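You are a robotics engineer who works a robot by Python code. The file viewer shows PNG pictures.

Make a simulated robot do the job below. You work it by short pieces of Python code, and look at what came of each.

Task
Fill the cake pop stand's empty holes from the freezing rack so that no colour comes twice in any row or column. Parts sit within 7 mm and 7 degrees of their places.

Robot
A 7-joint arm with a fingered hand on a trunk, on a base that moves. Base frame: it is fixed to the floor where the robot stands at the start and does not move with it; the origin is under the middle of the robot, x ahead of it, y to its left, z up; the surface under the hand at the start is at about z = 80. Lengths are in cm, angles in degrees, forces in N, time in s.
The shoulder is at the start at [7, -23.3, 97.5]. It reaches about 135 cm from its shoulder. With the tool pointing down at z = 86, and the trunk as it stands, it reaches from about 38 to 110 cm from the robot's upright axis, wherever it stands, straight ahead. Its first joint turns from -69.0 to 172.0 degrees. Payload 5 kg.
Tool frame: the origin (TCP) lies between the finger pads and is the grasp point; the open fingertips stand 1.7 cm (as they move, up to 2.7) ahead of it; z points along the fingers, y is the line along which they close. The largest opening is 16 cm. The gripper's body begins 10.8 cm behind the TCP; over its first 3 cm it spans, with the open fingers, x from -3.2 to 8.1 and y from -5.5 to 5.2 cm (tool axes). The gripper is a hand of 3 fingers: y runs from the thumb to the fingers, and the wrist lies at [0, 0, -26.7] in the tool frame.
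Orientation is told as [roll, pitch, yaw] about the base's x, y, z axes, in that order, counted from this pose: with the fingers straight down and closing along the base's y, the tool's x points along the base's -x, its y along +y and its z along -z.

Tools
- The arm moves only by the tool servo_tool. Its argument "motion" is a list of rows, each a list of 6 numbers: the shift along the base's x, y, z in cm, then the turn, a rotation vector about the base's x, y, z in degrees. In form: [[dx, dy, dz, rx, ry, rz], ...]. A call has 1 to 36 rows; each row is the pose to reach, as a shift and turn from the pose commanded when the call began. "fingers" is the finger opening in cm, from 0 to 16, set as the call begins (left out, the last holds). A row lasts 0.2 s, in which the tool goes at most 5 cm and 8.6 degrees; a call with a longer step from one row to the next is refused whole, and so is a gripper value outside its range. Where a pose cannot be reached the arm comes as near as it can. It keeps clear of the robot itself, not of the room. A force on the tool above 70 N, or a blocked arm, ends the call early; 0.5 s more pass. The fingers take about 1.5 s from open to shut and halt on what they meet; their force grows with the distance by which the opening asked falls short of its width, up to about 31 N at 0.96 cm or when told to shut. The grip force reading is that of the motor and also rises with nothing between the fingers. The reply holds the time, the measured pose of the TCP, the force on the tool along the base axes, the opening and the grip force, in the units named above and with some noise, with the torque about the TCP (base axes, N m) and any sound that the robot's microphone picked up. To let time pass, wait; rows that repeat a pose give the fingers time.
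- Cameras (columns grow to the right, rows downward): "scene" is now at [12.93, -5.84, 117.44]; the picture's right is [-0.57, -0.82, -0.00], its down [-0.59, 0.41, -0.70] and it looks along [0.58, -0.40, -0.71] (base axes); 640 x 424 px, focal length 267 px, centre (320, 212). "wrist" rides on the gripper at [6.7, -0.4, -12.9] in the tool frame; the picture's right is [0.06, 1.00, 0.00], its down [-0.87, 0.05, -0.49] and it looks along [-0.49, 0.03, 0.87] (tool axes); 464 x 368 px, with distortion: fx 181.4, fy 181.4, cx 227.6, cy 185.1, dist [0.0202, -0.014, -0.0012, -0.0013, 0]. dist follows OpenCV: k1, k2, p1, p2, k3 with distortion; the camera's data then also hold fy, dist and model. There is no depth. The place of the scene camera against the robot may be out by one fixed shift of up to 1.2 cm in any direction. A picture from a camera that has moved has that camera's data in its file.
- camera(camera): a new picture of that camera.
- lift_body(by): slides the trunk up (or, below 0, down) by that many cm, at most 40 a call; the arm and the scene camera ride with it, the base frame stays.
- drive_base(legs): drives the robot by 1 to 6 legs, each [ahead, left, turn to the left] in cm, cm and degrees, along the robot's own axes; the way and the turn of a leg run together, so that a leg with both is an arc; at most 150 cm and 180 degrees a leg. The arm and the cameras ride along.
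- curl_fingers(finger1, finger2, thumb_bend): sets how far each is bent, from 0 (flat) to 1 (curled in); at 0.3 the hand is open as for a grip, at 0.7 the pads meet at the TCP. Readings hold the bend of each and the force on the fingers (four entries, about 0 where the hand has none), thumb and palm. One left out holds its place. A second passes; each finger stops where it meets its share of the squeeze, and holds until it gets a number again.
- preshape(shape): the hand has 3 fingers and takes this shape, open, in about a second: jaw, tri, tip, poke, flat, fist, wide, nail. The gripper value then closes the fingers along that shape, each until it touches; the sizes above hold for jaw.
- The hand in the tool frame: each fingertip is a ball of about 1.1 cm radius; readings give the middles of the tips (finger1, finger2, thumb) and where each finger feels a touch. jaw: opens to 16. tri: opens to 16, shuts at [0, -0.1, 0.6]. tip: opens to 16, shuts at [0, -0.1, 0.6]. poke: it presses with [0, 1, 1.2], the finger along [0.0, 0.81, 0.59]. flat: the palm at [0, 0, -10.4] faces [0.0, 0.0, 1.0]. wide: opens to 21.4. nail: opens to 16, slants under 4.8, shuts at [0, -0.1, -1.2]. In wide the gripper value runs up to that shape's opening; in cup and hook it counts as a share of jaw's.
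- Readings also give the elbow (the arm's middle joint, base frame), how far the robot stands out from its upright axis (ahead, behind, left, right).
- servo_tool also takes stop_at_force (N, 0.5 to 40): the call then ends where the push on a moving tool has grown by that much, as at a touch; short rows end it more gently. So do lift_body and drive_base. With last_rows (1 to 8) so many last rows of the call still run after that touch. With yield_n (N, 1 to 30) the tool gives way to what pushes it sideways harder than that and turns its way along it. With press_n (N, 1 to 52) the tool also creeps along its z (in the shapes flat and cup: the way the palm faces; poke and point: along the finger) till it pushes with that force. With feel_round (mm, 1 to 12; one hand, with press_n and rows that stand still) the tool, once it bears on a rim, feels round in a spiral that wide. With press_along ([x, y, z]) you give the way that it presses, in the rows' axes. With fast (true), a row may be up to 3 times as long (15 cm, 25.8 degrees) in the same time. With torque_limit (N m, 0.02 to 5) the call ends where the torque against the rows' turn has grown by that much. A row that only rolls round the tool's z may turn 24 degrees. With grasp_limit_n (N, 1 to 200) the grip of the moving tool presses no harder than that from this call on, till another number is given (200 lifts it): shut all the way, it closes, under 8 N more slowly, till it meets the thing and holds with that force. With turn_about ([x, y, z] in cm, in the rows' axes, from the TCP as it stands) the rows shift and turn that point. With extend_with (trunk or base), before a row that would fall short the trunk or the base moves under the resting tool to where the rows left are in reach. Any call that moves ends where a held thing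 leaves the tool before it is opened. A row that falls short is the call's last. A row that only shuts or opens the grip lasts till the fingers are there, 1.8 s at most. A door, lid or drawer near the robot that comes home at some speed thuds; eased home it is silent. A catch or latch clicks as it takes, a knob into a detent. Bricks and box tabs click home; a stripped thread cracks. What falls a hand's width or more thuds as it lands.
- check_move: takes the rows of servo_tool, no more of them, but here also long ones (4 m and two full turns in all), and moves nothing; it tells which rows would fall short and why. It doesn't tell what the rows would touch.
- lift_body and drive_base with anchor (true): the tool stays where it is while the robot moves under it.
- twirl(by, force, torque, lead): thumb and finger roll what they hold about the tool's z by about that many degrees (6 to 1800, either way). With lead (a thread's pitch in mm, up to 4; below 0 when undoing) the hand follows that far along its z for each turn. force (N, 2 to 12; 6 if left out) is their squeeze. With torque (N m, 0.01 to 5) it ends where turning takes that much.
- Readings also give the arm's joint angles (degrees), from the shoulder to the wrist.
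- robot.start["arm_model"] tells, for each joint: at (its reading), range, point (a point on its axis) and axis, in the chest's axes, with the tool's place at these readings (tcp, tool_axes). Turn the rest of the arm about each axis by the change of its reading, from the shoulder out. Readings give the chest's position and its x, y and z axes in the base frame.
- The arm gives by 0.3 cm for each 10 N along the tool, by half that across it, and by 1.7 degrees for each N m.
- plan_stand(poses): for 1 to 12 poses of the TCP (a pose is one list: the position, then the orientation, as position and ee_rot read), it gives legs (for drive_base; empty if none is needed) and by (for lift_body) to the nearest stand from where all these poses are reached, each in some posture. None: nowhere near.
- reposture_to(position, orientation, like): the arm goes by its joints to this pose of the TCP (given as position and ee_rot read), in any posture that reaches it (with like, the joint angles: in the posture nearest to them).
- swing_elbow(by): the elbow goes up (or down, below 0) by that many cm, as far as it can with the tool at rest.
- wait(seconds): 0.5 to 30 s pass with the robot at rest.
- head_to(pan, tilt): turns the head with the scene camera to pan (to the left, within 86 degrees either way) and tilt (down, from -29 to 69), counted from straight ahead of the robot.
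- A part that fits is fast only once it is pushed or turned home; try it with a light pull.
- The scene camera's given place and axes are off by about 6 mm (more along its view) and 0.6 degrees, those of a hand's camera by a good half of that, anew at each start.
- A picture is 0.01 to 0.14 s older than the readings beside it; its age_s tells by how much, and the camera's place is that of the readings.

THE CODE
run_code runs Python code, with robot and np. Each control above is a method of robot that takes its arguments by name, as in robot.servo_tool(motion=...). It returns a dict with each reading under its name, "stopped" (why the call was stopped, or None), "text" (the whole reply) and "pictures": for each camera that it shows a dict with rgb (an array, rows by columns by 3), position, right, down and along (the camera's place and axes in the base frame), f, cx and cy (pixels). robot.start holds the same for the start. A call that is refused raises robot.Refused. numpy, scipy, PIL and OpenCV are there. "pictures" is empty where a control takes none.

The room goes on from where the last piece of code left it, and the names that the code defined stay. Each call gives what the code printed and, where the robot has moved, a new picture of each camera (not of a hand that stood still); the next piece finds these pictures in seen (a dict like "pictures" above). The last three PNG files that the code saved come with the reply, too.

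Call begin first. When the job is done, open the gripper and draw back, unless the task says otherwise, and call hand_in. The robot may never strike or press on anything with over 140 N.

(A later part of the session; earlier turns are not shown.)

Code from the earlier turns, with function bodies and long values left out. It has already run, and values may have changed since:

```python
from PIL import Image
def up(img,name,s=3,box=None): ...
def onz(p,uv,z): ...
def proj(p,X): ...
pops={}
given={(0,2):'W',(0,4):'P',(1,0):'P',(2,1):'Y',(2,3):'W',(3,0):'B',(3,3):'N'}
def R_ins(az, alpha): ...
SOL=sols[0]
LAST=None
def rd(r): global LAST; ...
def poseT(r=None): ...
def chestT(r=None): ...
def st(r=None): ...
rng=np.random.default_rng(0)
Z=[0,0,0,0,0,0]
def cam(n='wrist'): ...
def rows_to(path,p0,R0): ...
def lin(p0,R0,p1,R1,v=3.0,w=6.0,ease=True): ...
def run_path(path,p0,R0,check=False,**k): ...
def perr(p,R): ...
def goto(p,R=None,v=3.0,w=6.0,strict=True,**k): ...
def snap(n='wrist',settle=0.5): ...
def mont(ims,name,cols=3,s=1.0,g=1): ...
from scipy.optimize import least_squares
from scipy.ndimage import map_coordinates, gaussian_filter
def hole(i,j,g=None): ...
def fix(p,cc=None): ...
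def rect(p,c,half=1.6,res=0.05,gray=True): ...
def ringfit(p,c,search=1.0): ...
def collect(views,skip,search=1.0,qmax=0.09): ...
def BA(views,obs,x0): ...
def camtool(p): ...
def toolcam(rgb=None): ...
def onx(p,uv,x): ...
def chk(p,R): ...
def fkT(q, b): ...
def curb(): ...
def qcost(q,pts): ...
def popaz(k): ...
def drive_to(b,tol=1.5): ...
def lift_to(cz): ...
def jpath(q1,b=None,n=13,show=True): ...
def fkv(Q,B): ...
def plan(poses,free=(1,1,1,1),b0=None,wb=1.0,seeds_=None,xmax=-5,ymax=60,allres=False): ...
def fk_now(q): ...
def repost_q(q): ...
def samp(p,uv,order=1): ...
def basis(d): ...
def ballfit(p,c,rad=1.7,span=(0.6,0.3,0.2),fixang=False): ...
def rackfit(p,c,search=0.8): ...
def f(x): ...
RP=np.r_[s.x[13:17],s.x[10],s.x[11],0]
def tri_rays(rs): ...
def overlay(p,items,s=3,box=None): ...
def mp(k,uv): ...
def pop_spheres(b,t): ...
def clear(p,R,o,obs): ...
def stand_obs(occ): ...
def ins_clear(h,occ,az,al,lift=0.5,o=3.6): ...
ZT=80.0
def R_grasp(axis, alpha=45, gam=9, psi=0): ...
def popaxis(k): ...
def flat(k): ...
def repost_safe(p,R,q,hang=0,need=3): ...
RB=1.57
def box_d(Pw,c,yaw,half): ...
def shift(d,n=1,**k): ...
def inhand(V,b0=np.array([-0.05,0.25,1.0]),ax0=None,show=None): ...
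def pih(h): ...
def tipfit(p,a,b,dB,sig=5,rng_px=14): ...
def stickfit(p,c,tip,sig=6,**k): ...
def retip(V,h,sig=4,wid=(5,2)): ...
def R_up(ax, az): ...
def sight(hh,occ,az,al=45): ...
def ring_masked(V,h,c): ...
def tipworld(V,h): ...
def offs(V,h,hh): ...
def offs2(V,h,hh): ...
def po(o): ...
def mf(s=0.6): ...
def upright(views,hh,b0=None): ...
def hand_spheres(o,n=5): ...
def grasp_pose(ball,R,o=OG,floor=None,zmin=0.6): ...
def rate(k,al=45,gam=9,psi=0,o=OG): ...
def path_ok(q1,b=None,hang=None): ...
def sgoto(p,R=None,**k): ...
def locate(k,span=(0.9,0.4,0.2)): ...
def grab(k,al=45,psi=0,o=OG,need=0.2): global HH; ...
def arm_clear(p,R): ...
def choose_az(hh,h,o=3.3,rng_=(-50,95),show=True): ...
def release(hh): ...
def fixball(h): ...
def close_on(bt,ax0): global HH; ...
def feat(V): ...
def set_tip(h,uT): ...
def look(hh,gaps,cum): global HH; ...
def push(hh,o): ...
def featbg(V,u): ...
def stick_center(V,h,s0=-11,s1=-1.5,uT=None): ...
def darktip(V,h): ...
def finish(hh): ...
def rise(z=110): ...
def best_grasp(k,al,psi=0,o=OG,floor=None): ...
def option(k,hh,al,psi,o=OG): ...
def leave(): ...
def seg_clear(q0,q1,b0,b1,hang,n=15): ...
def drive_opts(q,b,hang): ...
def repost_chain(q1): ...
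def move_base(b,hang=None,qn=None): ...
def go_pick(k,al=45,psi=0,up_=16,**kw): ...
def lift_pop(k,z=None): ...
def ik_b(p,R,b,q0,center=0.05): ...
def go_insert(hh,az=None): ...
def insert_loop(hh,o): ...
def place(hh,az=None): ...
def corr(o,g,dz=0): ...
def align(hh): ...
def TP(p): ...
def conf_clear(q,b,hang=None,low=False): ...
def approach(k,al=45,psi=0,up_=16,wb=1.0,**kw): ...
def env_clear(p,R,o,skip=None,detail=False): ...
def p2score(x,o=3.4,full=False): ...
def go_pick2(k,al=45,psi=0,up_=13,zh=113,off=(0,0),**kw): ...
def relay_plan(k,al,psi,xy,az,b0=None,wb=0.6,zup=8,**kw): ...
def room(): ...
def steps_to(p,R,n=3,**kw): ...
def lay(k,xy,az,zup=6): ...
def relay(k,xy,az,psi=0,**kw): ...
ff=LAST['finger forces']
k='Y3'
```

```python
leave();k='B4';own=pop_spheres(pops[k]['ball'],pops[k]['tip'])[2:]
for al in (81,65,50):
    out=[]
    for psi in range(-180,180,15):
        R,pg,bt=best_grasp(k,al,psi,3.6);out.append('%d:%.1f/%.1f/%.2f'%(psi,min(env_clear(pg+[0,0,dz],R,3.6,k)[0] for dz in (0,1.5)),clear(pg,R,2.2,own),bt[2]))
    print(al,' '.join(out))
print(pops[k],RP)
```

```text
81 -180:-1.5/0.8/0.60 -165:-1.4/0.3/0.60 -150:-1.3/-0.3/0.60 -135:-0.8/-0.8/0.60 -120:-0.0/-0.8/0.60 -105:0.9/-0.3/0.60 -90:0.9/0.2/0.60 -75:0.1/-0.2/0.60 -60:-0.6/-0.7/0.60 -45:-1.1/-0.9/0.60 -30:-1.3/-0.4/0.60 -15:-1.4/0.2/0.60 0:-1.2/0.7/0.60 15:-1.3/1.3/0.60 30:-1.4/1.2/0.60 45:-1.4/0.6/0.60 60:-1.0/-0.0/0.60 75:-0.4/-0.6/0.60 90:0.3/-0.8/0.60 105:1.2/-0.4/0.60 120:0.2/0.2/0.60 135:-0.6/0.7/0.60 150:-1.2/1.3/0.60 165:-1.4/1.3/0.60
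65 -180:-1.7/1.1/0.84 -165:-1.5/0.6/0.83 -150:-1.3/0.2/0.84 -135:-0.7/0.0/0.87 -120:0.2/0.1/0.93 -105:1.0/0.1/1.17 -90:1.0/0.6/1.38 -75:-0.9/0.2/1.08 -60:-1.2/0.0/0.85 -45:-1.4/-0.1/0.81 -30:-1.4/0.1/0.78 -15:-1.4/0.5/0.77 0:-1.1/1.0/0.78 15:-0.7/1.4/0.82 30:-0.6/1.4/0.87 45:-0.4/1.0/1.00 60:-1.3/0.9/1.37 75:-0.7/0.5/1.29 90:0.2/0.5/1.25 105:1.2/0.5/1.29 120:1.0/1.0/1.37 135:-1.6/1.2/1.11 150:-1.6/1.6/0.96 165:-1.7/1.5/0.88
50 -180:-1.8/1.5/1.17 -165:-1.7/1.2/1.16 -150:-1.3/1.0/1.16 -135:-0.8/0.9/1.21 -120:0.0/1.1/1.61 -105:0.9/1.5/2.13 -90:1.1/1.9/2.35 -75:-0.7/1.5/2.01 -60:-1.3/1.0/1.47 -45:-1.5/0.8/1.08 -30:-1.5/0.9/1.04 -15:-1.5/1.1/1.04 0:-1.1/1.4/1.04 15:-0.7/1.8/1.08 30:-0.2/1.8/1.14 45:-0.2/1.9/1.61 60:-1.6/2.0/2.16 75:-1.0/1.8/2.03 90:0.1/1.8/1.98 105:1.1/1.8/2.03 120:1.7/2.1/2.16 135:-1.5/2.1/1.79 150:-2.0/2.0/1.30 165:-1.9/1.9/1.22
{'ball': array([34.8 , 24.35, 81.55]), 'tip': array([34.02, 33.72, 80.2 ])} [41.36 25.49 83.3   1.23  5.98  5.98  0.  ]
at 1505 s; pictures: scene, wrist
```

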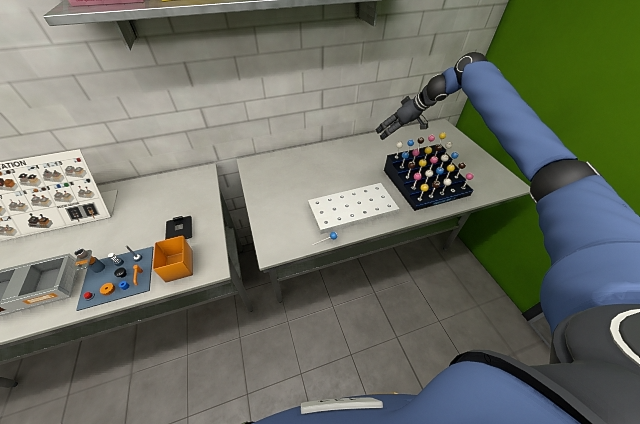

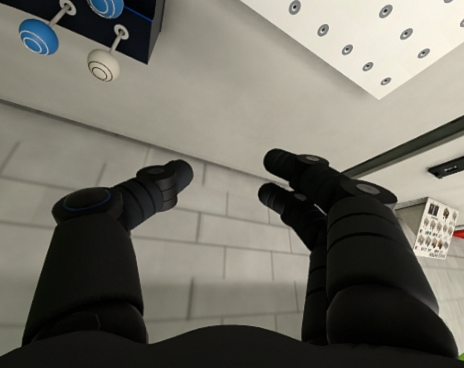

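```python
R=R_ins(popaz(k)-90,0);bt=np.array([-0.05,0.3,0.8]);pg=pops[k]['ball']-R@bt
ps=[(pg,R),(pg+[0,0,14],R),(np.array([48,42,90.]),R),(np.array([48,42,82.4]),R)]
c,qs,b=plan(ps,wb=0.6);print(c,np.round(qs),b)
ph=np.r_[44,24,108.];q,e=ik_b(ph,R,b,qs[1],0.1)
move_base(b,None,q);repost_safe(ph,R,q,need=2)
sgoto(pg+[0,0,14],R);sgoto(pg+[0,0,6.5],R,fingers=5.5);st()
locate(k);V=snap();up(V['rgb'],'w.png',4,(100,40,380,260))
```

```text
0.7650373489687999 [[  83.   39. -122.   90.  -53.   -5.   42.]
 [  97.   42. -125.  100.  -59.    0.   47.]
 [  89.   19. -124.   76.  -57.    8.   51.]
 [  83.   17. -123.   69.  -55.    5.   47.]] [-37.28  60.    -3.93 151.  ]
transit 0 0 9.0 13.7 15.6
t 1514.5 p [34.89 23.83 88.69] z [-0. -0. -1.] x [-1.   -0.08  0.  ] q [  87.   43. -121.   95.  -57.   -5.   44.] F [-0.64 -0.63 -0.9 ] op 5.47 0.0 stop None
locate B4 [34.9  24.53 81.57] moved [0.1  0.18 0.02] R 1.51 L 9.69 n 52 16
at 1516 s; pictures: scene, wrist, loc.png, w.png
```

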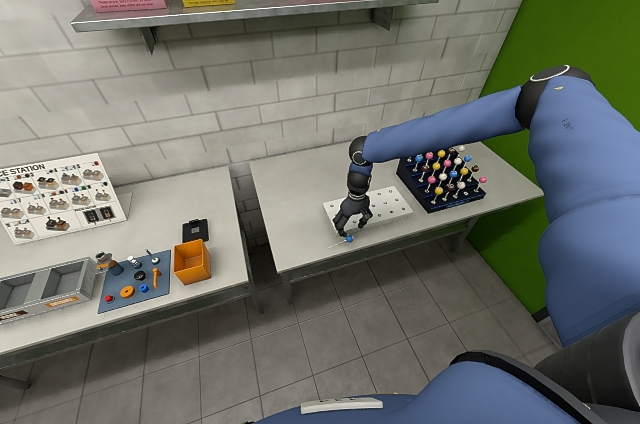

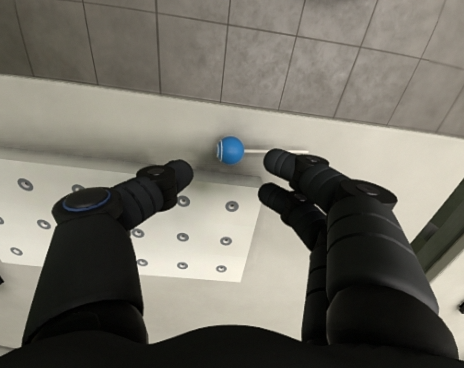

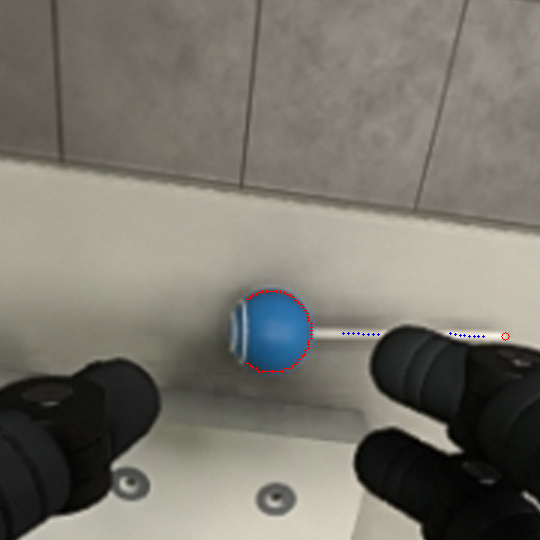

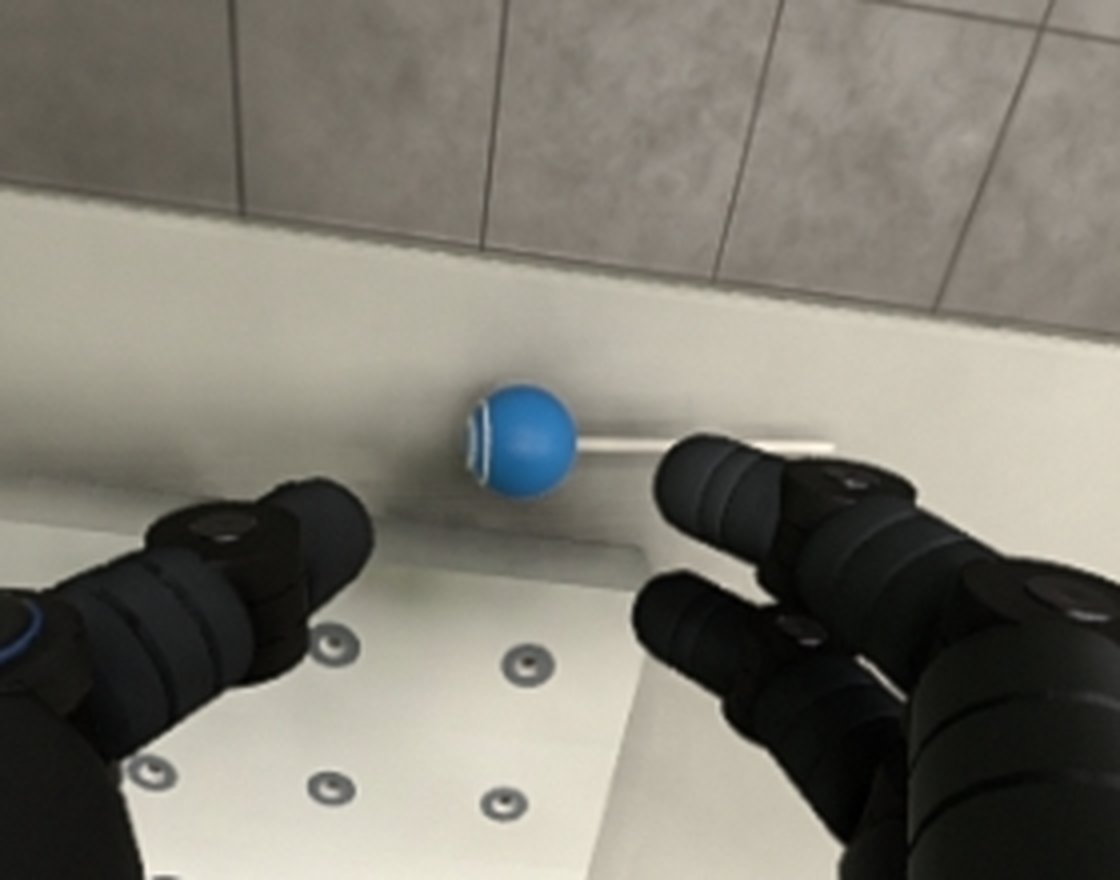

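```python
pf=fix(V);print('rack top edge',onz(pf,np.array([(100+500/4,40+575/4),(100+620/4,40+589/4)])-0.4,83.3),'table edge',onz(pf,np.array((100+560/4,40+268/4)),80),popaz(k))
R=R_ins(popaz(k)-90,0);pg=pops[k]['ball']-R@bt;print(env_clear(pg,R,3.8,k))
sgoto(pg+[0,0,3.2],R,fingers=3.9)
for it in range(2):
    V=snap();pf=fix(V);bf=ballfit(pf,pops[k]['ball'],RB,span=(0.4,0.2));B=onz(pf,bf['uv'],ZT+RB);p0,R0=poseT();d=B-R0@bt-p0;print(d,bf['n'])
    assert np.hypot(*d[:2])<0.6
    shift([d[0],d[1],0],2)
    if it==0: r=shift([0,0,-1.4],7,stop_at_force=2.5);print(r['stopped'],r.get('touch'))
r=shift([0,0,d[2]],14,stop_at_force=2.5);print(r['stopped'],r.get('touch'),r['finger forces'])
V=snap();pf=fix(V);bf=ballfit(pf,pops[k]['ball'],RB,span=(0.4,0.2));B=onz(pf,bf['uv'],ZT+RB);p0,R0=poseT();print(B,R0.T@(B-p0))
up(V['rgb'],'w.png',5,(130,90,360,260))
```

```text
rack top edge [[38.33 24.42 83.3 ]
 [38.27 27.95 83.3 ]] table edge [30.39 24.97 80.  ] 94.60793193592133
(np.float64(0.7682109754502027), 'rack')
[-0.02 -0.29 -3.23] 60
None None
[ 0.08  0.07 -1.89] 54
None None [0.0, 0.1, 0.1, 0.1, 0.0, 0.0]
[34.99 24.38 81.57] [-0.24  0.09  0.8 ]
at 1524 s; pictures: scene, wrist, w.png
```

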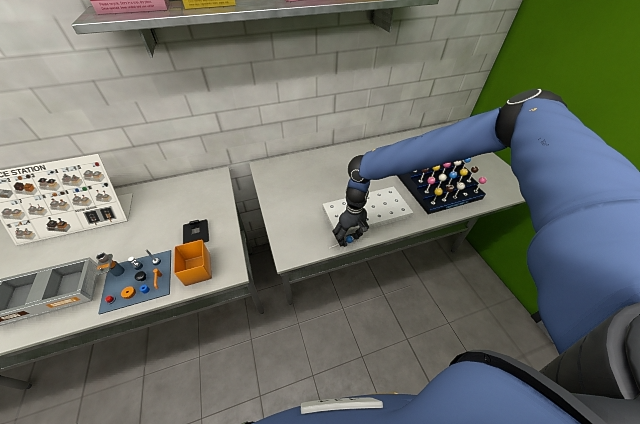

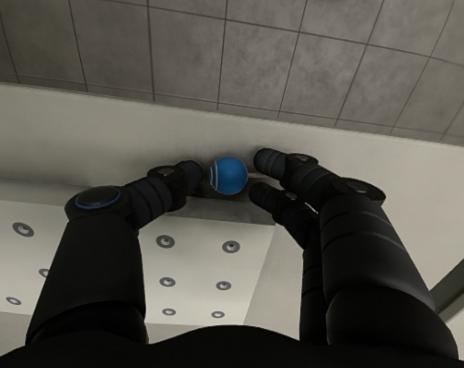

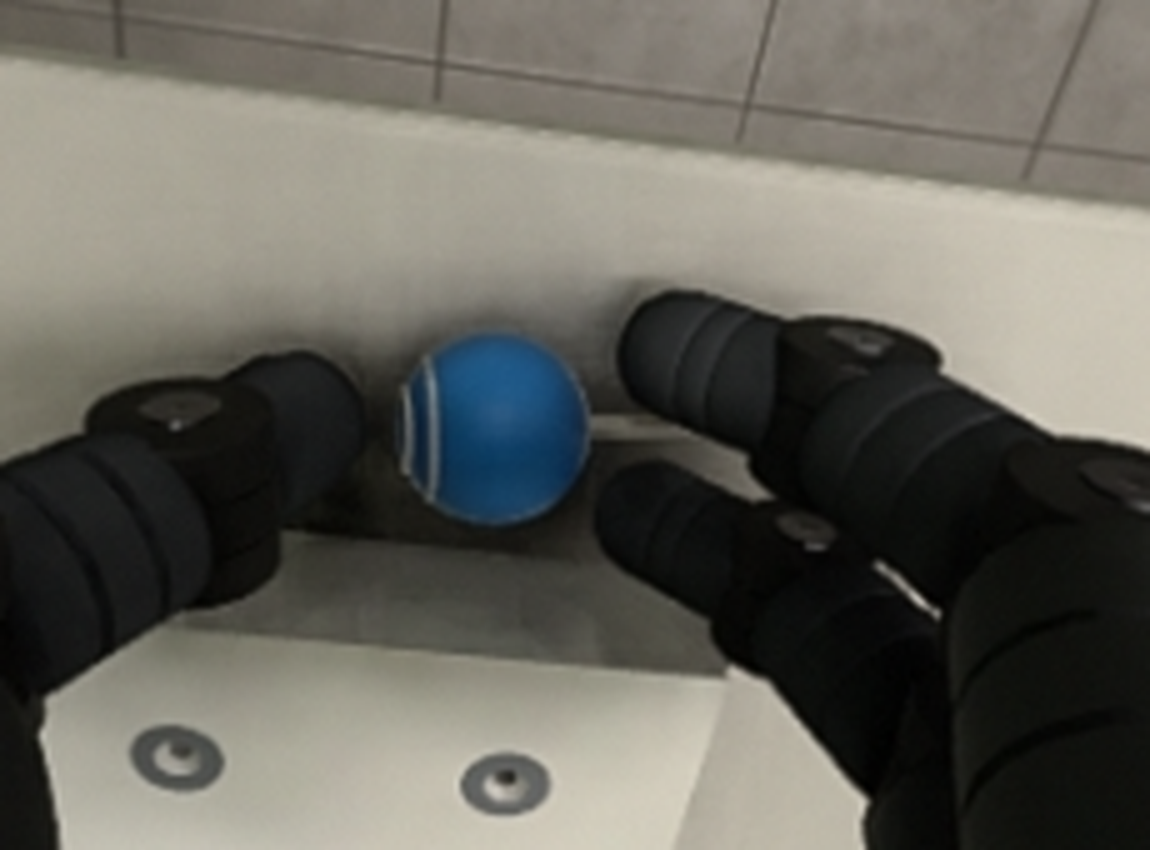

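```python
r=rd(robot.servo_tool(motion=[Z]*3,fingers=0,grasp_limit_n=6));V=snap();print(LAST['opening'],LAST['finger forces'],LAST.get('touch'))
ff=LAST['finger forces'];assert min(ff[0],ff[1],ff[4])>0.7
HH=dict(B=np.array([-0.1,0.4,0.8]))
p0,R0=poseT();zg=p0[2];shift([0,0,2],4);sgoto(p0+[0,0,7],R0);ff=LAST['finger forces'];print(ff);assert min(ff[0],ff[1],ff[4])>0.5
xy=np.array([48,40.]);p2=np.r_[xy-(R0@HH['B'])[:2],zg]
sgoto(p2+[0,0,7],R0);goto(p2+[0,0,0.9],R0,v=1.5)
r=shift([0,0,-1.05],10,stop_at_force=2.5);print('down to %.2f'%(poseT()[0][2]-zg),r['stopped'] is not None,mf());assert poseT()[0][2]-zg<0.35
shift([0,0,0.05],1);rd(robot.servo_tool(motion=[Z]*5,fingers=4.6));shift([0,0,3],6);goto(poseT()[0]+[3,0,5],fingers=5.5)
d=pops[k]['tip']-pops[k]['ball'];b_=np.r_[xy,ZT+RB];pops[k]=dict(ball=b_,tip=b_+d);locate(k)
for al,psi in ((45,-20),(48,-20),(45,-28),(45,25),(45,35)): option(k,(0,3),al,psi)
```

```text
2.3 [2.4, 1.9, 0.1, 0.0, 4.6, 0.0] [[0.99, 1.51, 0.73], [-1.03, 1.54, 0.71], [-0.02, -1.34, 0.64]]
[2.6, 2.0, 0.0, 0.1, 5.0, 0.0]
down to -0.07 True [ 0.41  0.04 -0.22]
locate B4 [47.97 40.09 81.57] moved [-0.03  0.09  0.  ] R 1.50 L 9.61 n 58 30
B4 (0, 3) 45 -20 pick 3.70 rack bz 1.08 arm 37.0 az 40 clear 1.09 sight 2.20
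B4 (0, 3) 48 -20 pick 4.08 rack bz 1.05 arm 38.3 az 45 clear 1.12 sight 1.80
B4 (0, 3) 45 -28 pick 3.24 rack bz 1.09 arm 36.9 az 35 clear 1.20 sight 2.32
B4 (0, 3) 45 25 pick 3.76 rack bz 1.18 arm 34.5 az 5 clear 0.51 sight 5.23
B4 (0, 3) 45 35 pick 3.02 rack bz 1.43 arm 33.9 az -50 clear 0.77 sight 1.07
at 1542 s; pictures: scene, wrist, loc.png
```

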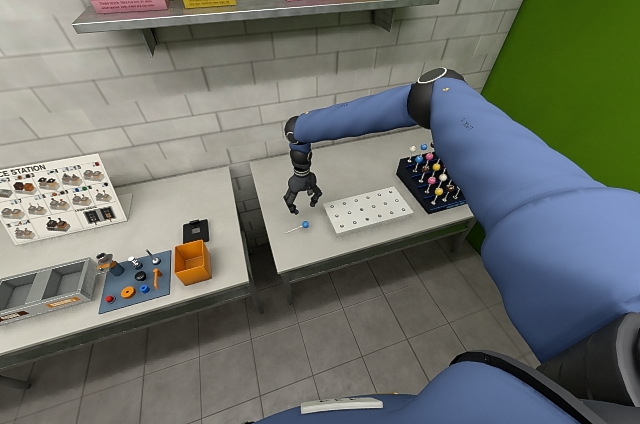

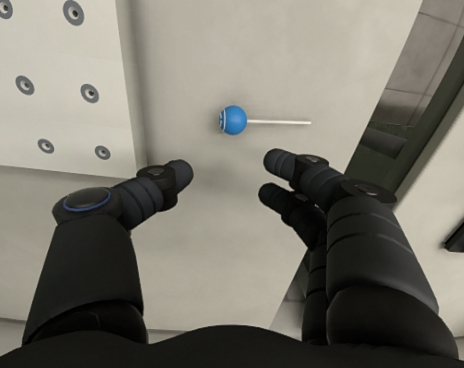

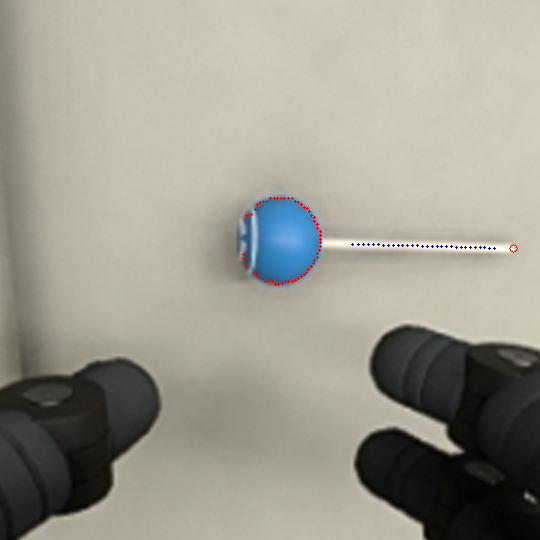

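```python
sgoto([50,34,110]);go_pick2(k,46,-22,up_=16,wb=0.6);grab(k,46,-22);lift_pop(k);rise(113);place((0,3))
```

```text
plan 0.22 [  69.   39. -101.   70.  -48.   26.   98.] [-33.  59.   0. 151.] margin 29 room 22.3 high 11.9 clear (np.float64(3.6958998975387125), 'rack') elbow [ 15.67  -1.59 142.34]
high [  90.   48. -100.   90.  -59.   30.  113.] 18 11.89528750546278
transit 0 0 9.0 20.4 20.9
t 1551.2 p [47.89 39.42 98.37] z [-0.11  0.58 -0.81] x [-0.4   0.72  0.57] q [  80.   45. -100.   84.  -54.   26.  106.] F [ 0.21  0.35 -0.9 ] op 5.5 0.1 stop None
locate B4 [48.2  39.81 81.57] moved [ 0.23 -0.28  0.  ] R 1.52 L 9.70 n 68 30
clear (np.float64(3.4462222650447814), 'rack') bt [-0.1   0.3   1.06]
fine [-0.08  0.01 -0.94] 61
touch at -0.03 [None, None, [-0.74, -3.66, 1.8]] [0.0, 0.0, 0.1, 0.0, 0.8, 0.1]
grip 2.13 [2.9, 3.8, 0.1, 0.0, 6.6, 0.0] [[0.98, 1.33, 0.83], [-0.96, 1.55, 0.82], [-0.05, -1.39, 0.72]]
B [-0.25  0.41  0.95] T [6.24 3.02 7.45] uv [259.5   88.49] al 47.1 R 1.52 nb 47 inl 30 g 6.6
heights 80.4441444476668 81.65176733052758
B [-0.19  0.41  0.94] T [6.23 3.07 7.77] uv [259.5   88.49] al 45.5 R 1.52 nb 47 inl 30 g 6.6
az 40 clear 1.15 sight 2.10
plan 0.24 [ 33.  62. -46.  81. -43.   9. -65.] [-38.  20.  -5. 151.] margin 29
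transit 0 0 9.0 14.7 14.3
 d [-0.13 -0.14 -2.07] e 0.00 q 0.06 n 0 wd 4.6 jump [0.36 1.13] ax [0.01 0.02]
 d [-0.11 -0.12 -1.81] e 0.03 q 0.06 n 0 wd 4.7 jump [-0.07  0.02] ax [0. 0.]
 d [ 0.02  0.06 -1.61] e -0.04 q 0.06 n 0 wd 4.6 jump [ 0.01 -0.  ] ax [0. 0.]
 d [-0.02  0.06 -1.62] e -0.04 q 0.06 n 0 wd 4.5 jump [-0.32  0.13] ax [0. 0.]
 depth 0.78 [-0.4  -0.25 -0.39] False
 depth 2.60 [ 0.06 -0.12  0.53] True
stands (0, 3) (array([0.04, 0.28, 6.9 ]), array([0.04, 0.14, 0.11]))
at 1605 s; pictures: scene, wrist, al.png, in.png, out.png
```

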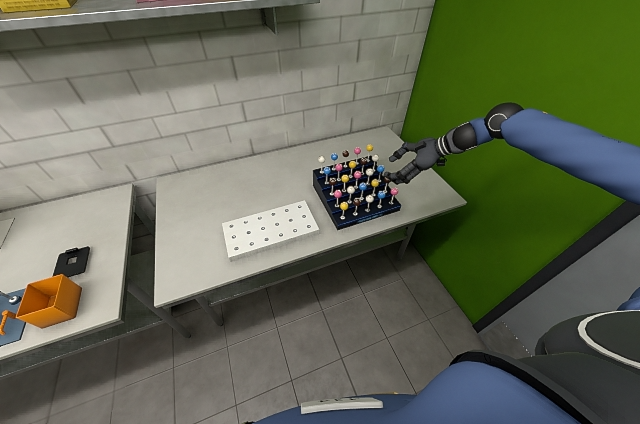

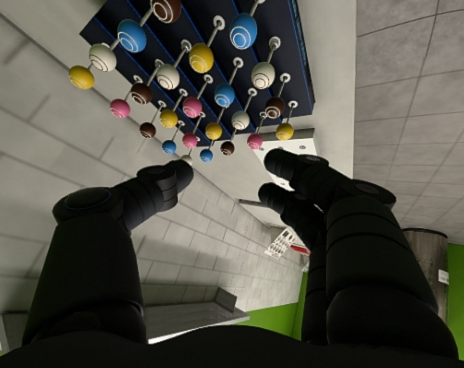

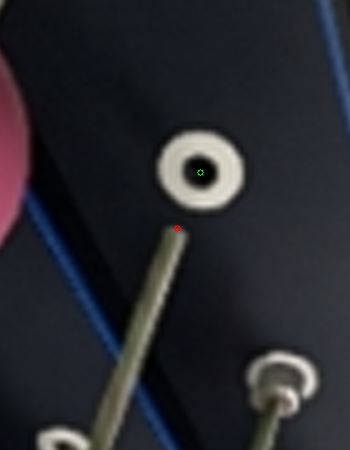

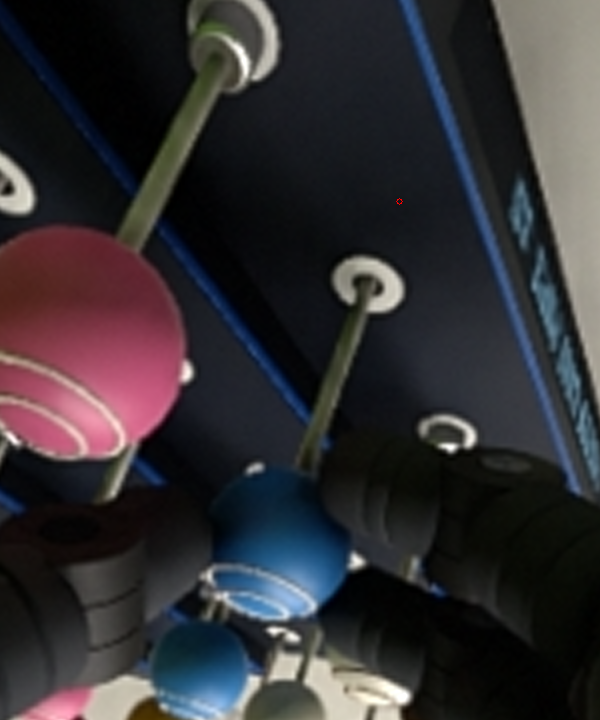

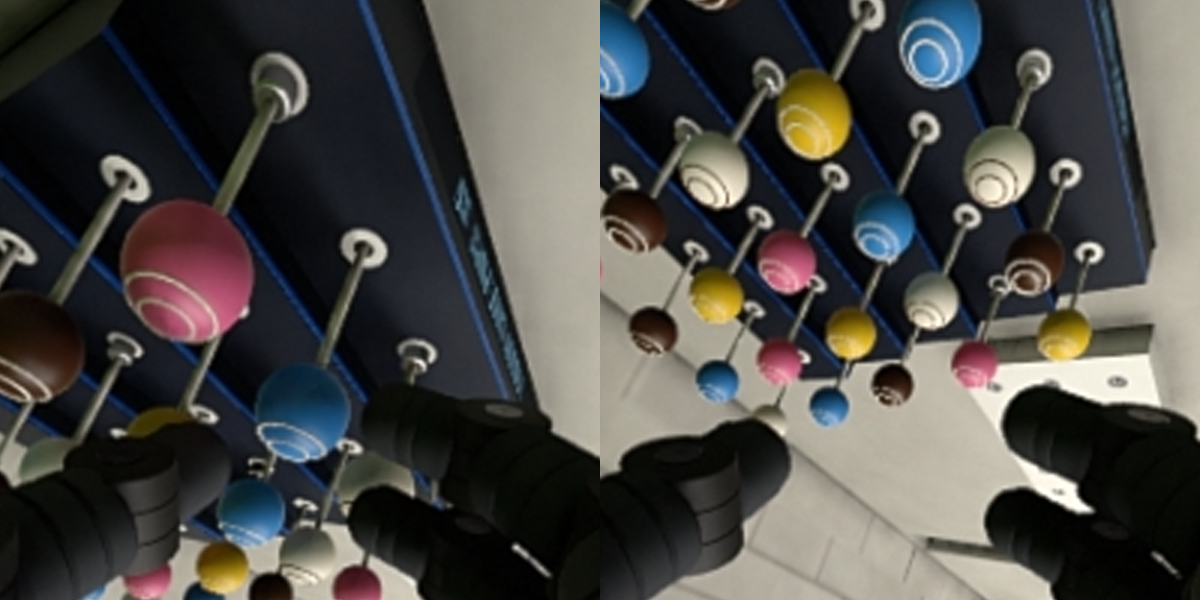

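```python
p0,R0=poseT();sgoto([p0[0],p0[1],112],R0);rd(robot.servo_tool(motion=[Z]*4,fingers=14))
FV=[]
for p,az,al in [((44,-31,110),5,15),((38,-31,107),5,35),((50,-31,110),5,10),((50,-22,109),-25,20),((46,-40,108),45,25),((54,-42,108),70,25),((56,-36,110),60,5),((46,-20,108),-30,35)]:
    R=R_ins(az,al)
    if not chk(p,R).startswith('every'): print('skip',p);continue
    goto(p,R);FV.append(snap())
mont([c['rgb'][:230] for c in FV],'m.png',3,1.15)
def verify(views):
    # per-view pose offsets are solved together with the ball places
    obs=[]
    for n,V in enumerate(views):
        pf=fix(V);cs={hh:hole(*hh)+[0,0,7.0] for hh in SOL}
        for hh,c in cs.items():
            uv=proj(pf,c);D=np.linalg.norm(c-pf['position']);rp=RB/D*181
            if (c-pf['position'])@pf['along']<3 or not(rp+4<uv[0]<460-rp and rp+6<uv[1]<150): continue
            if any(np.linalg.norm(proj(pf,c2)-uv)<rp*1.9 and np.linalg.norm(c2-pf['position'])<D for h2,c2 in cs.items() if h2!=hh): continue
            bf=ballfit(pf,c,RB,span=(0.45,0.25,0.2))
            if bf and bf['n']>=32 and abs(np.sin(bf['ang'])*D-1.6)<0.17:
                col=np.median(samp(pf,bf['uv']+rng.uniform(-0.5,0.5,(60,2))*rp),0);obs.append((n,hh,bf['d'],col))
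    keys=sorted(SOL);ix={hh:i for i,hh in enumerate(keys)};pos=[fix(V)['position'] for V in views]
    def f(x):
        X=x[:75].reshape(25,3);O=x[75:].reshape(-1,3)
        return np.r_[np.concatenate([np.cross(hole(*hh)+[0,0,7]+X[ix[hh]]-pos[n]-O[n],d) for n,hh,d,_ in obs])/0.05,O.ravel()/0.1,X.ravel()/1.5]
    s=least_squares(f,np.zeros(75+3*len(views)),loss='soft_l1');X=s.x[:75].reshape(25,3);X=X-np.median([X[ix[g]] for g in given],0)
    for i in range(4,-1,-1):
        for j in range(5):
            o_=[o for o in obs if o[1]==(i,j)];x=X[ix[(i,j)]]
            print((i,j),SOL[(i,j)],'given' if (i,j) in given else '     ',x,'tilt %.1f'%np.degrees(np.hypot(*x[:2])/8.2),'views',len(o_),np.round(np.median([o[3] for o in o_],0)) if o_ else '')
verify(FV)
```

```text
(4, 0) W       [0.   0.01 0.04] tilt 0.0 views 0 
(4, 1) B       [0.   0.01 0.04] tilt 0.0 views 0 
(4, 2) N       [-0.    0.01  0.04] tilt 0.0 views 0 
(4, 3) P       [-0.09  0.18  0.04] tilt 1.4 views 1 [176. 100. 113.]
(4, 4) Y       [ 0.01 -0.21  0.15] tilt 1.5 views 2 [176. 150.  55.]
(3, 0) B given [ 0.09  0.   -0.25] tilt 0.6 views 2 [ 74. 128. 174.]
(3, 1) P       [0.   0.01 0.04] tilt 0.0 views 0 
(3, 2) Y       [0.   0.01 0.04] tilt 0.0 views 0 
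(3, 3) N given [0.   0.01 0.04] tilt 0.0 views 0 
(3, 4) W       [ 0.23 -0.17  0.05] tilt 2.0 views 3 [175. 169. 144.]
(2, 0) N       [ 0.48 -0.3  -0.65] tilt 4.0 views 2 [95. 76. 63.]
(2, 1) Y given [0.   0.01 0.04] tilt 0.0 views 0 
(2, 2) P       [ 0.19 -0.13 -0.  ] tilt 1.6 views 1 [186. 111. 122.]
(2, 3) W given [-0.02 -0.04  0.04] tilt 0.3 views 6 [173. 164. 142.]
(2, 4) B       [ 0.23  0.39 -0.06] tilt 3.2 views 4 [ 75. 115. 149.]
(1, 0) P given [-0.01 -0.08 -0.12] tilt 0.6 views 5 [203. 119. 140.]
(1, 1) W       [ 0.23 -0.2  -0.02] tilt 2.1 views 5 [193. 184. 162.]
(1, 2) B       [0.12 0.26 0.16] tilt 2.0 views 5 [ 90. 129. 165.]
(1, 3) Y       [0.15 0.28 0.1 ] tilt 2.2 views 3 [185. 159.  69.]
(1, 4) N       [-0.    0.01  0.04] tilt 0.0 views 0 
(0, 0) Y       [-0.02 -0.45  0.21] tilt 3.1 views 4 [198. 167.  66.]
(0, 1) N       [ 0.05 -0.1   0.05] tilt 0.8 views 1 [89. 72. 59.]
(0, 2) W given [ 0.01 -0.07 -0.04] tilt 0.5 views 8 [175. 167. 144.]
(0, 3) B       [ 0.24  0.19 -0.05] tilt 2.1 views 7 [ 78. 129. 171.]
(0, 4) P given [-0.04  0.    0.  ] tilt 0.2 views 7 [193. 112. 131.]
at 1633 s; pictures: scene, wrist, m.png
```

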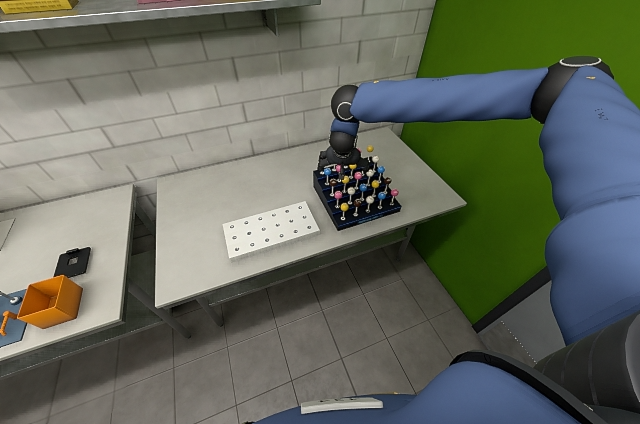

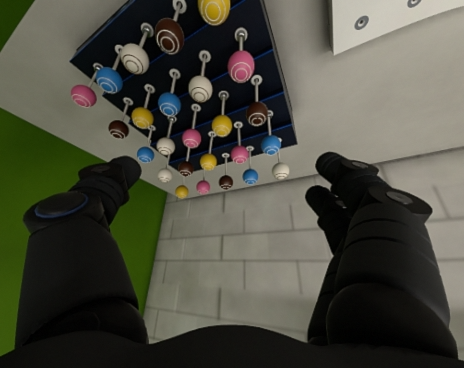

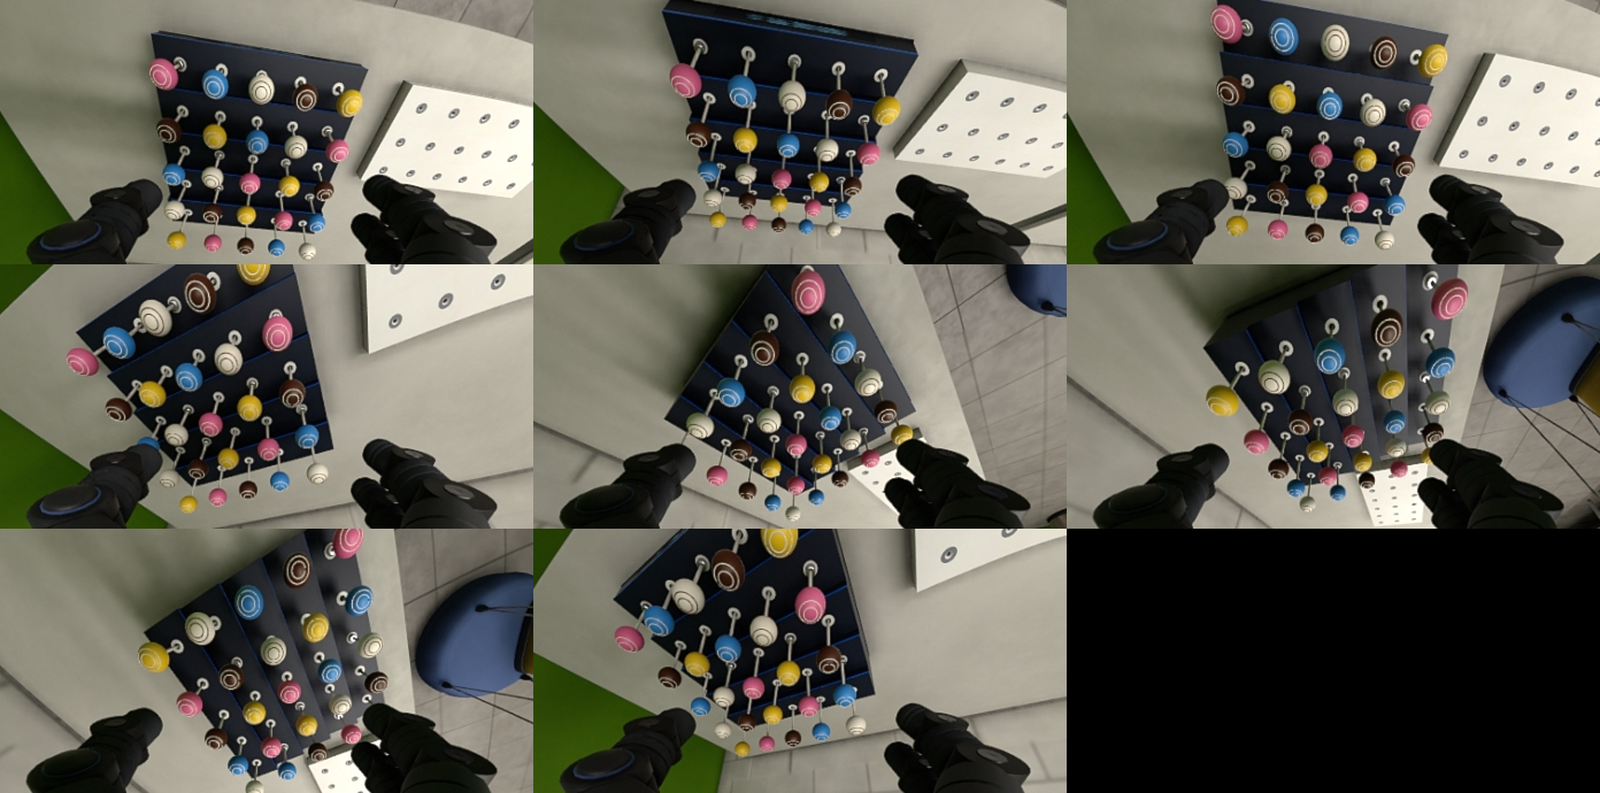

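```python
for p,az,al in [((58,-31,110),5,20),((62,-28,110),-15,30),((62,-36,110),40,25),((60,-26,110),20,5),((64,-38,109),70,30),((58,-22,109),-35,35)]:
    R=R_ins(az,al)
    if not chk(p,R).startswith('every'): print('skip',p);continue
    goto(p,R);FV.append(snap())
def verify(views):
    obs=[];cs={hh:hole(*hh)+[0,0,7.0] for hh in SOL};ims_=[]
    for n,V in enumerate(views):
        pf=fix(V);it=[]
        for hh,c in cs.items():
            uv=proj(pf,c);D=np.linalg.norm(c-pf['position']);rp=RB/D*181
            if (c-pf['position'])@pf['along']<3 or not(rp+4<uv[0]<460-rp and rp+6<uv[1]<225): continue
            if uv[1]>140 and not 160<uv[0]<290: continue
            if any(np.linalg.norm(proj(pf,c2)-uv)<rp*1.9 and np.linalg.norm(c2-pf['position'])<D for h2,c2 in cs.items() if h2!=hh): continue
            bf=ballfit(pf,c,1.62,span=(0.45,0.25,0.2))
            if bf and bf['n']>=30 and abs(np.sin(bf['ang'])*D-1.65)<0.2:
                col=np.median(samp(pf,bf['uv']+rng.uniform(-0.5,0.5,(60,2))*rp),0);obs.append((n,hh,bf['d'],col));it.append((bf['E'],(255,0,0),1))
        it.append((proj(pf,np.array(list(cs.values()))),(0,255,0),3));ims_.append(overlay(V,it,3.4,(0,0,464,230)))
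    keys=sorted(SOL);ix={hh:i for i,hh in enumerate(keys)};pos=[fix(V)['position'] for V in views]
    def f(x):
        X=x[:75].reshape(25,3);O=x[75:].reshape(-1,3)
        return np.r_[np.concatenate([np.cross(cs[hh]+X[ix[hh]]-pos[n]-O[n],d) for n,hh,d,_ in obs])/0.05,O.ravel()/0.1,X.ravel()/1.5]
    s=least_squares(f,np.zeros(75+3*len(views)),loss='soft_l1');X=s.x[:75].reshape(25,3);X=X-np.median([X[ix[g]] for g in given],0)
    for i in range(4,-1,-1):
        for j in range(5):
            o_=[o for o in obs if o[1]==(i,j)];x=X[ix[(i,j)]]
            print((i,j),SOL[(i,j)],'given' if (i,j) in given else '     ',x,'tilt %.1f'%np.degrees(np.hypot(*x[:2])/8.2),'views',len(o_),np.round(np.median([o[3] for o in o_],0)) if o_ else '')
    return ims_
ims_=verify(FV);Image.fromarray(np.vstack([ims_[2],ims_[1]])).save('w.png')
```

```text
(4, 0) W       [ 0.21 -0.02  0.06] tilt 1.4 views 12 [192. 184. 161.]
(4, 1) B       [-0.24  0.04  0.13] tilt 1.7 views 4 [ 69. 119. 162.]
(4, 2) N       [0.04 0.03 0.08] tilt 0.3 views 0 
(4, 3) P       [0.13 0.28 0.1 ] tilt 2.2 views 11 [161.  87. 105.]
(4, 4) Y       [ 0.15 -0.12  0.11] tilt 1.4 views 9 [173. 146.  52.]
(3, 0) B given [ 0.2  -0.   -0.28] tilt 1.4 views 3 [ 77. 133. 185.]
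(3, 1) P       [0.15 0.29 0.06] tilt 2.3 views 14 [185. 104. 121.]
(3, 2) Y       [-0.22 -0.19  0.1 ] tilt 2.0 views 12 [190. 160.  58.]
(3, 3) N given [-0.08  0.18 -0.05] tilt 1.4 views 1 [90. 72. 61.]
(3, 4) W       [ 0.3  -0.1  -0.03] tilt 2.2 views 5 [173. 168. 142.]
(2, 0) N       [ 0.53 -0.27 -0.66] tilt 4.1 views 2 [91. 71. 57.]
(2, 1) Y given [-0.03  0.06  0.15] tilt 0.5 views 12 [199. 167.  65.]
(2, 2) P       [ 0.26 -0.16  0.09] tilt 2.2 views 13 [179.  99. 113.]
(2, 3) W given [0.01 0.   0.05] tilt 0.1 views 11 [184. 177. 154.]
(2, 4) B       [0.23 0.36 0.15] tilt 3.0 views 4 [ 70. 115. 155.]
(1, 0) P given [-0.02 -0.02  0.01] tilt 0.2 views 6 [204. 119. 138.]
(1, 1) W       [ 0.25 -0.15 -0.  ] tilt 2.0 views 10 [185. 176. 153.]
(1, 2) B       [0.15 0.29 0.12] tilt 2.3 views 7 [ 82. 129. 166.]
(1, 3) Y       [0.21 0.29 0.12] tilt 2.5 views 10 [195. 166.  70.]
(1, 4) N       [-0.02  0.23 -0.02] tilt 1.6 views 1 [71. 56. 44.]
(0, 0) Y       [ 0.1  -0.33  0.08] tilt 2.4 views 5 [187. 158.  65.]
(0, 1) N       [ 0.13 -0.11 -0.04] tilt 1.2 views 2 [77. 64. 53.]
(0, 2) W given [ 0.03 -0.02  0.  ] tilt 0.3 views 9 [175. 167. 145.]
(0, 3) B       [0.25 0.27 0.04] tilt 2.6 views 4 [ 89. 129. 165.]
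(0, 4) P given [ 0.    0.06 -0.01] tilt 0.4 views 7 [186. 108. 126.]
at 1654 s; pictures: scene, wrist, w.png
```

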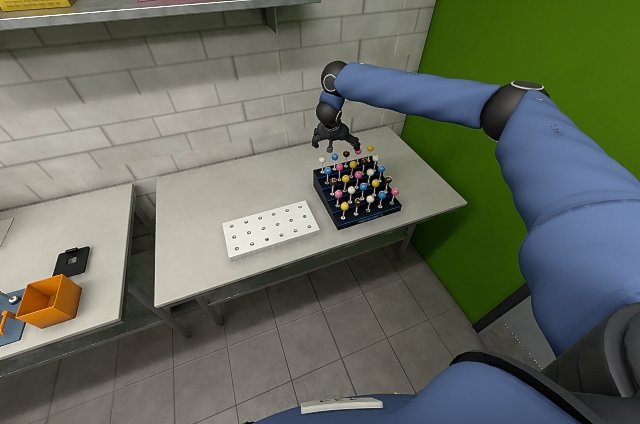

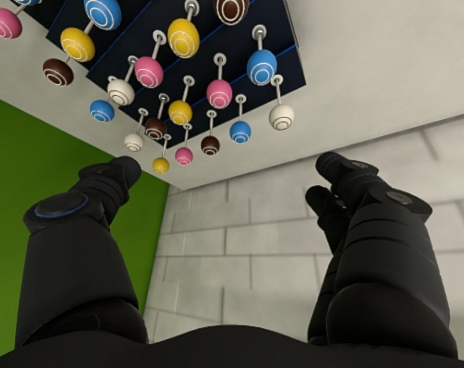

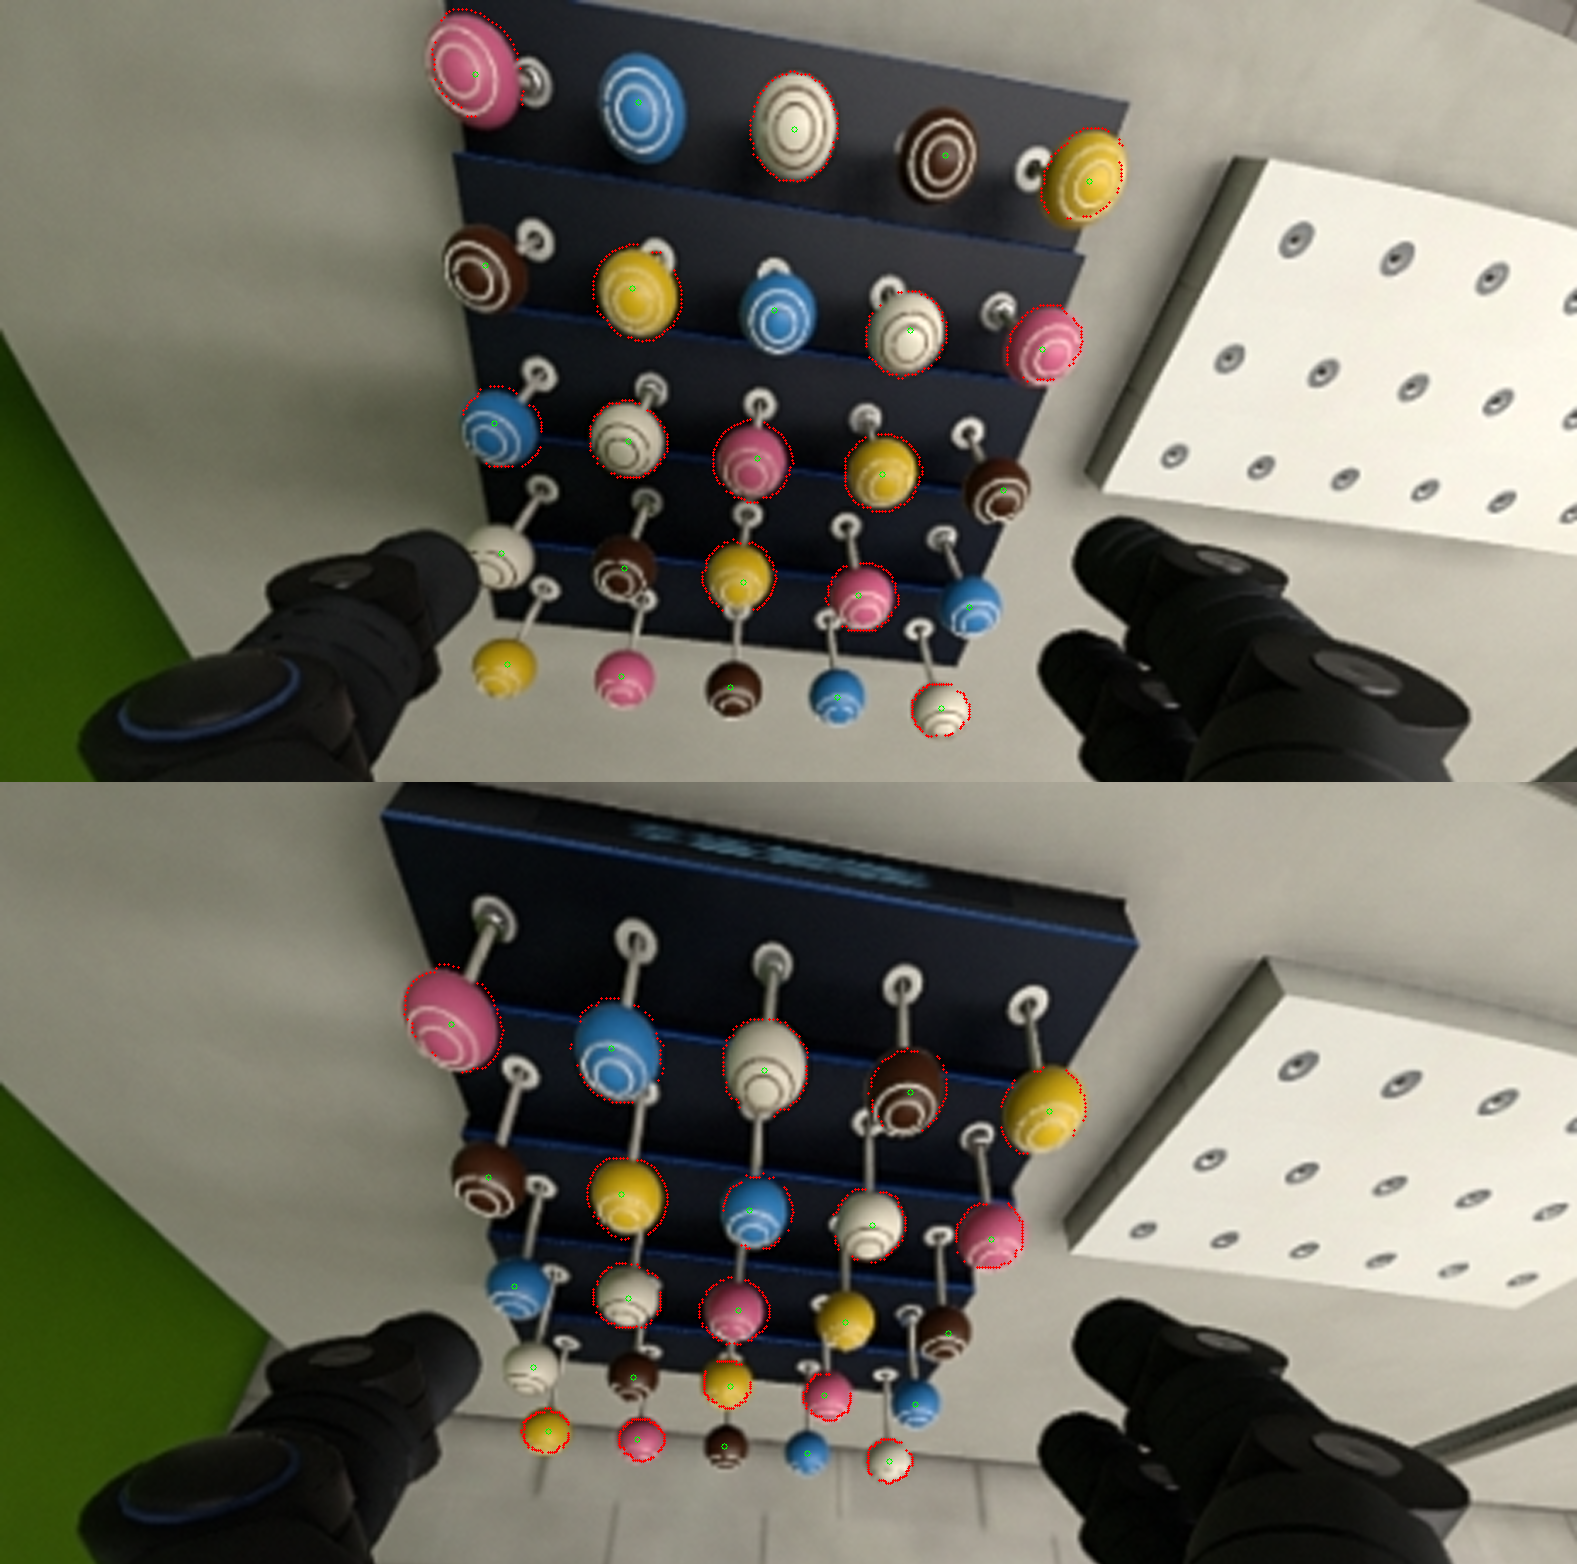

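```python
def outline(pf,c,r=1.55,n=40):
    o=pf['position'];d=c-o;D=np.linalg.norm(d);d/=D;a,b_=basis(d);an=np.arcsin(r/D);ph=np.linspace(0,2*np.pi,n,endpoint=False)
    return proj(pf,o+20*(np.cos(an)*d+np.sin(an)*(np.cos(ph)[:,None]*a+np.sin(ph)[:,None]*b_)))
rows=[]
for hh in [(4,2),(3,3),(2,0),(1,4),(0,1)]:
    c=hole(*hh)+[0,0,7.03];vs=[];crops=[]
    for V in FV:
        pf=fix(V);uv=proj(pf,c);D=np.linalg.norm(c-pf['position']);rp=RB/D*181
        if not(30<uv[0]<430 and 26<uv[1]<215) or (uv[1]>140 and not 160<uv[0]<290): continue
        I=V['rgb'].astype(float);Y=I.mean(2)+8;red=(I[...,0]-I[...,1])/Y
        vs.append((pf,gaussian_filter(np.clip(red/0.3,0,1),0.6),D))
    def cost(x):
        s=0
        for pf,F,D in vs:
            a=outline(pf,c+x,1.40,48);b_=outline(pf,c+x,1.85,48)
            s+=np.mean(map_coordinates(F,[a[:,1],a[:,0]],order=1)-map_coordinates(F,[b_[:,1],b_[:,0]],order=1))
        return -s/len(vs)
    from scipy.optimize import minimize
    o=minimize(cost,np.zeros(3),method='Nelder-Mead',options=dict(initial_simplex=np.vstack([np.zeros(3),np.eye(3)*0.25])));print(hh,o.x,'tilt %.1f'%np.degrees(np.hypot(*o.x[:2])/8.2),len(vs),'%.2f'%o.fun)
    vs.sort(key=lambda v:v[2])
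    for pf,F,D in vs[:6]:
        u=proj(pf,c);x0,y0=int(u[0])-24,int(u[1])-24;im=overlay(pf,[(outline(pf,c),(0,255,0),1)],5,(x0,y0,x0+48,y0+48));crops.append((255*(im/255.)**0.7).astype(np.uint8))
    rows.append(np.hstack(crops))
Image.fromarray(np.vstack(rows)).save('w.png')
```

```text
(4, 2) [ 0.16  0.28 -0.04] tilt 2.2 14 -0.54
(3, 3) [-0.06  0.1  -0.11] tilt 0.8 14 -0.62
(2, 0) [ 0.08 -0.27 -0.06] tilt 1.9 10 -0.53
(1, 4) [ 0.14  0.09 -0.1 ] tilt 1.2 9 -0.64
(0, 1) [ 0.12 -0.23 -0.04] tilt 1.8 7 -0.59
at 1654 s; pictures: w.png
```

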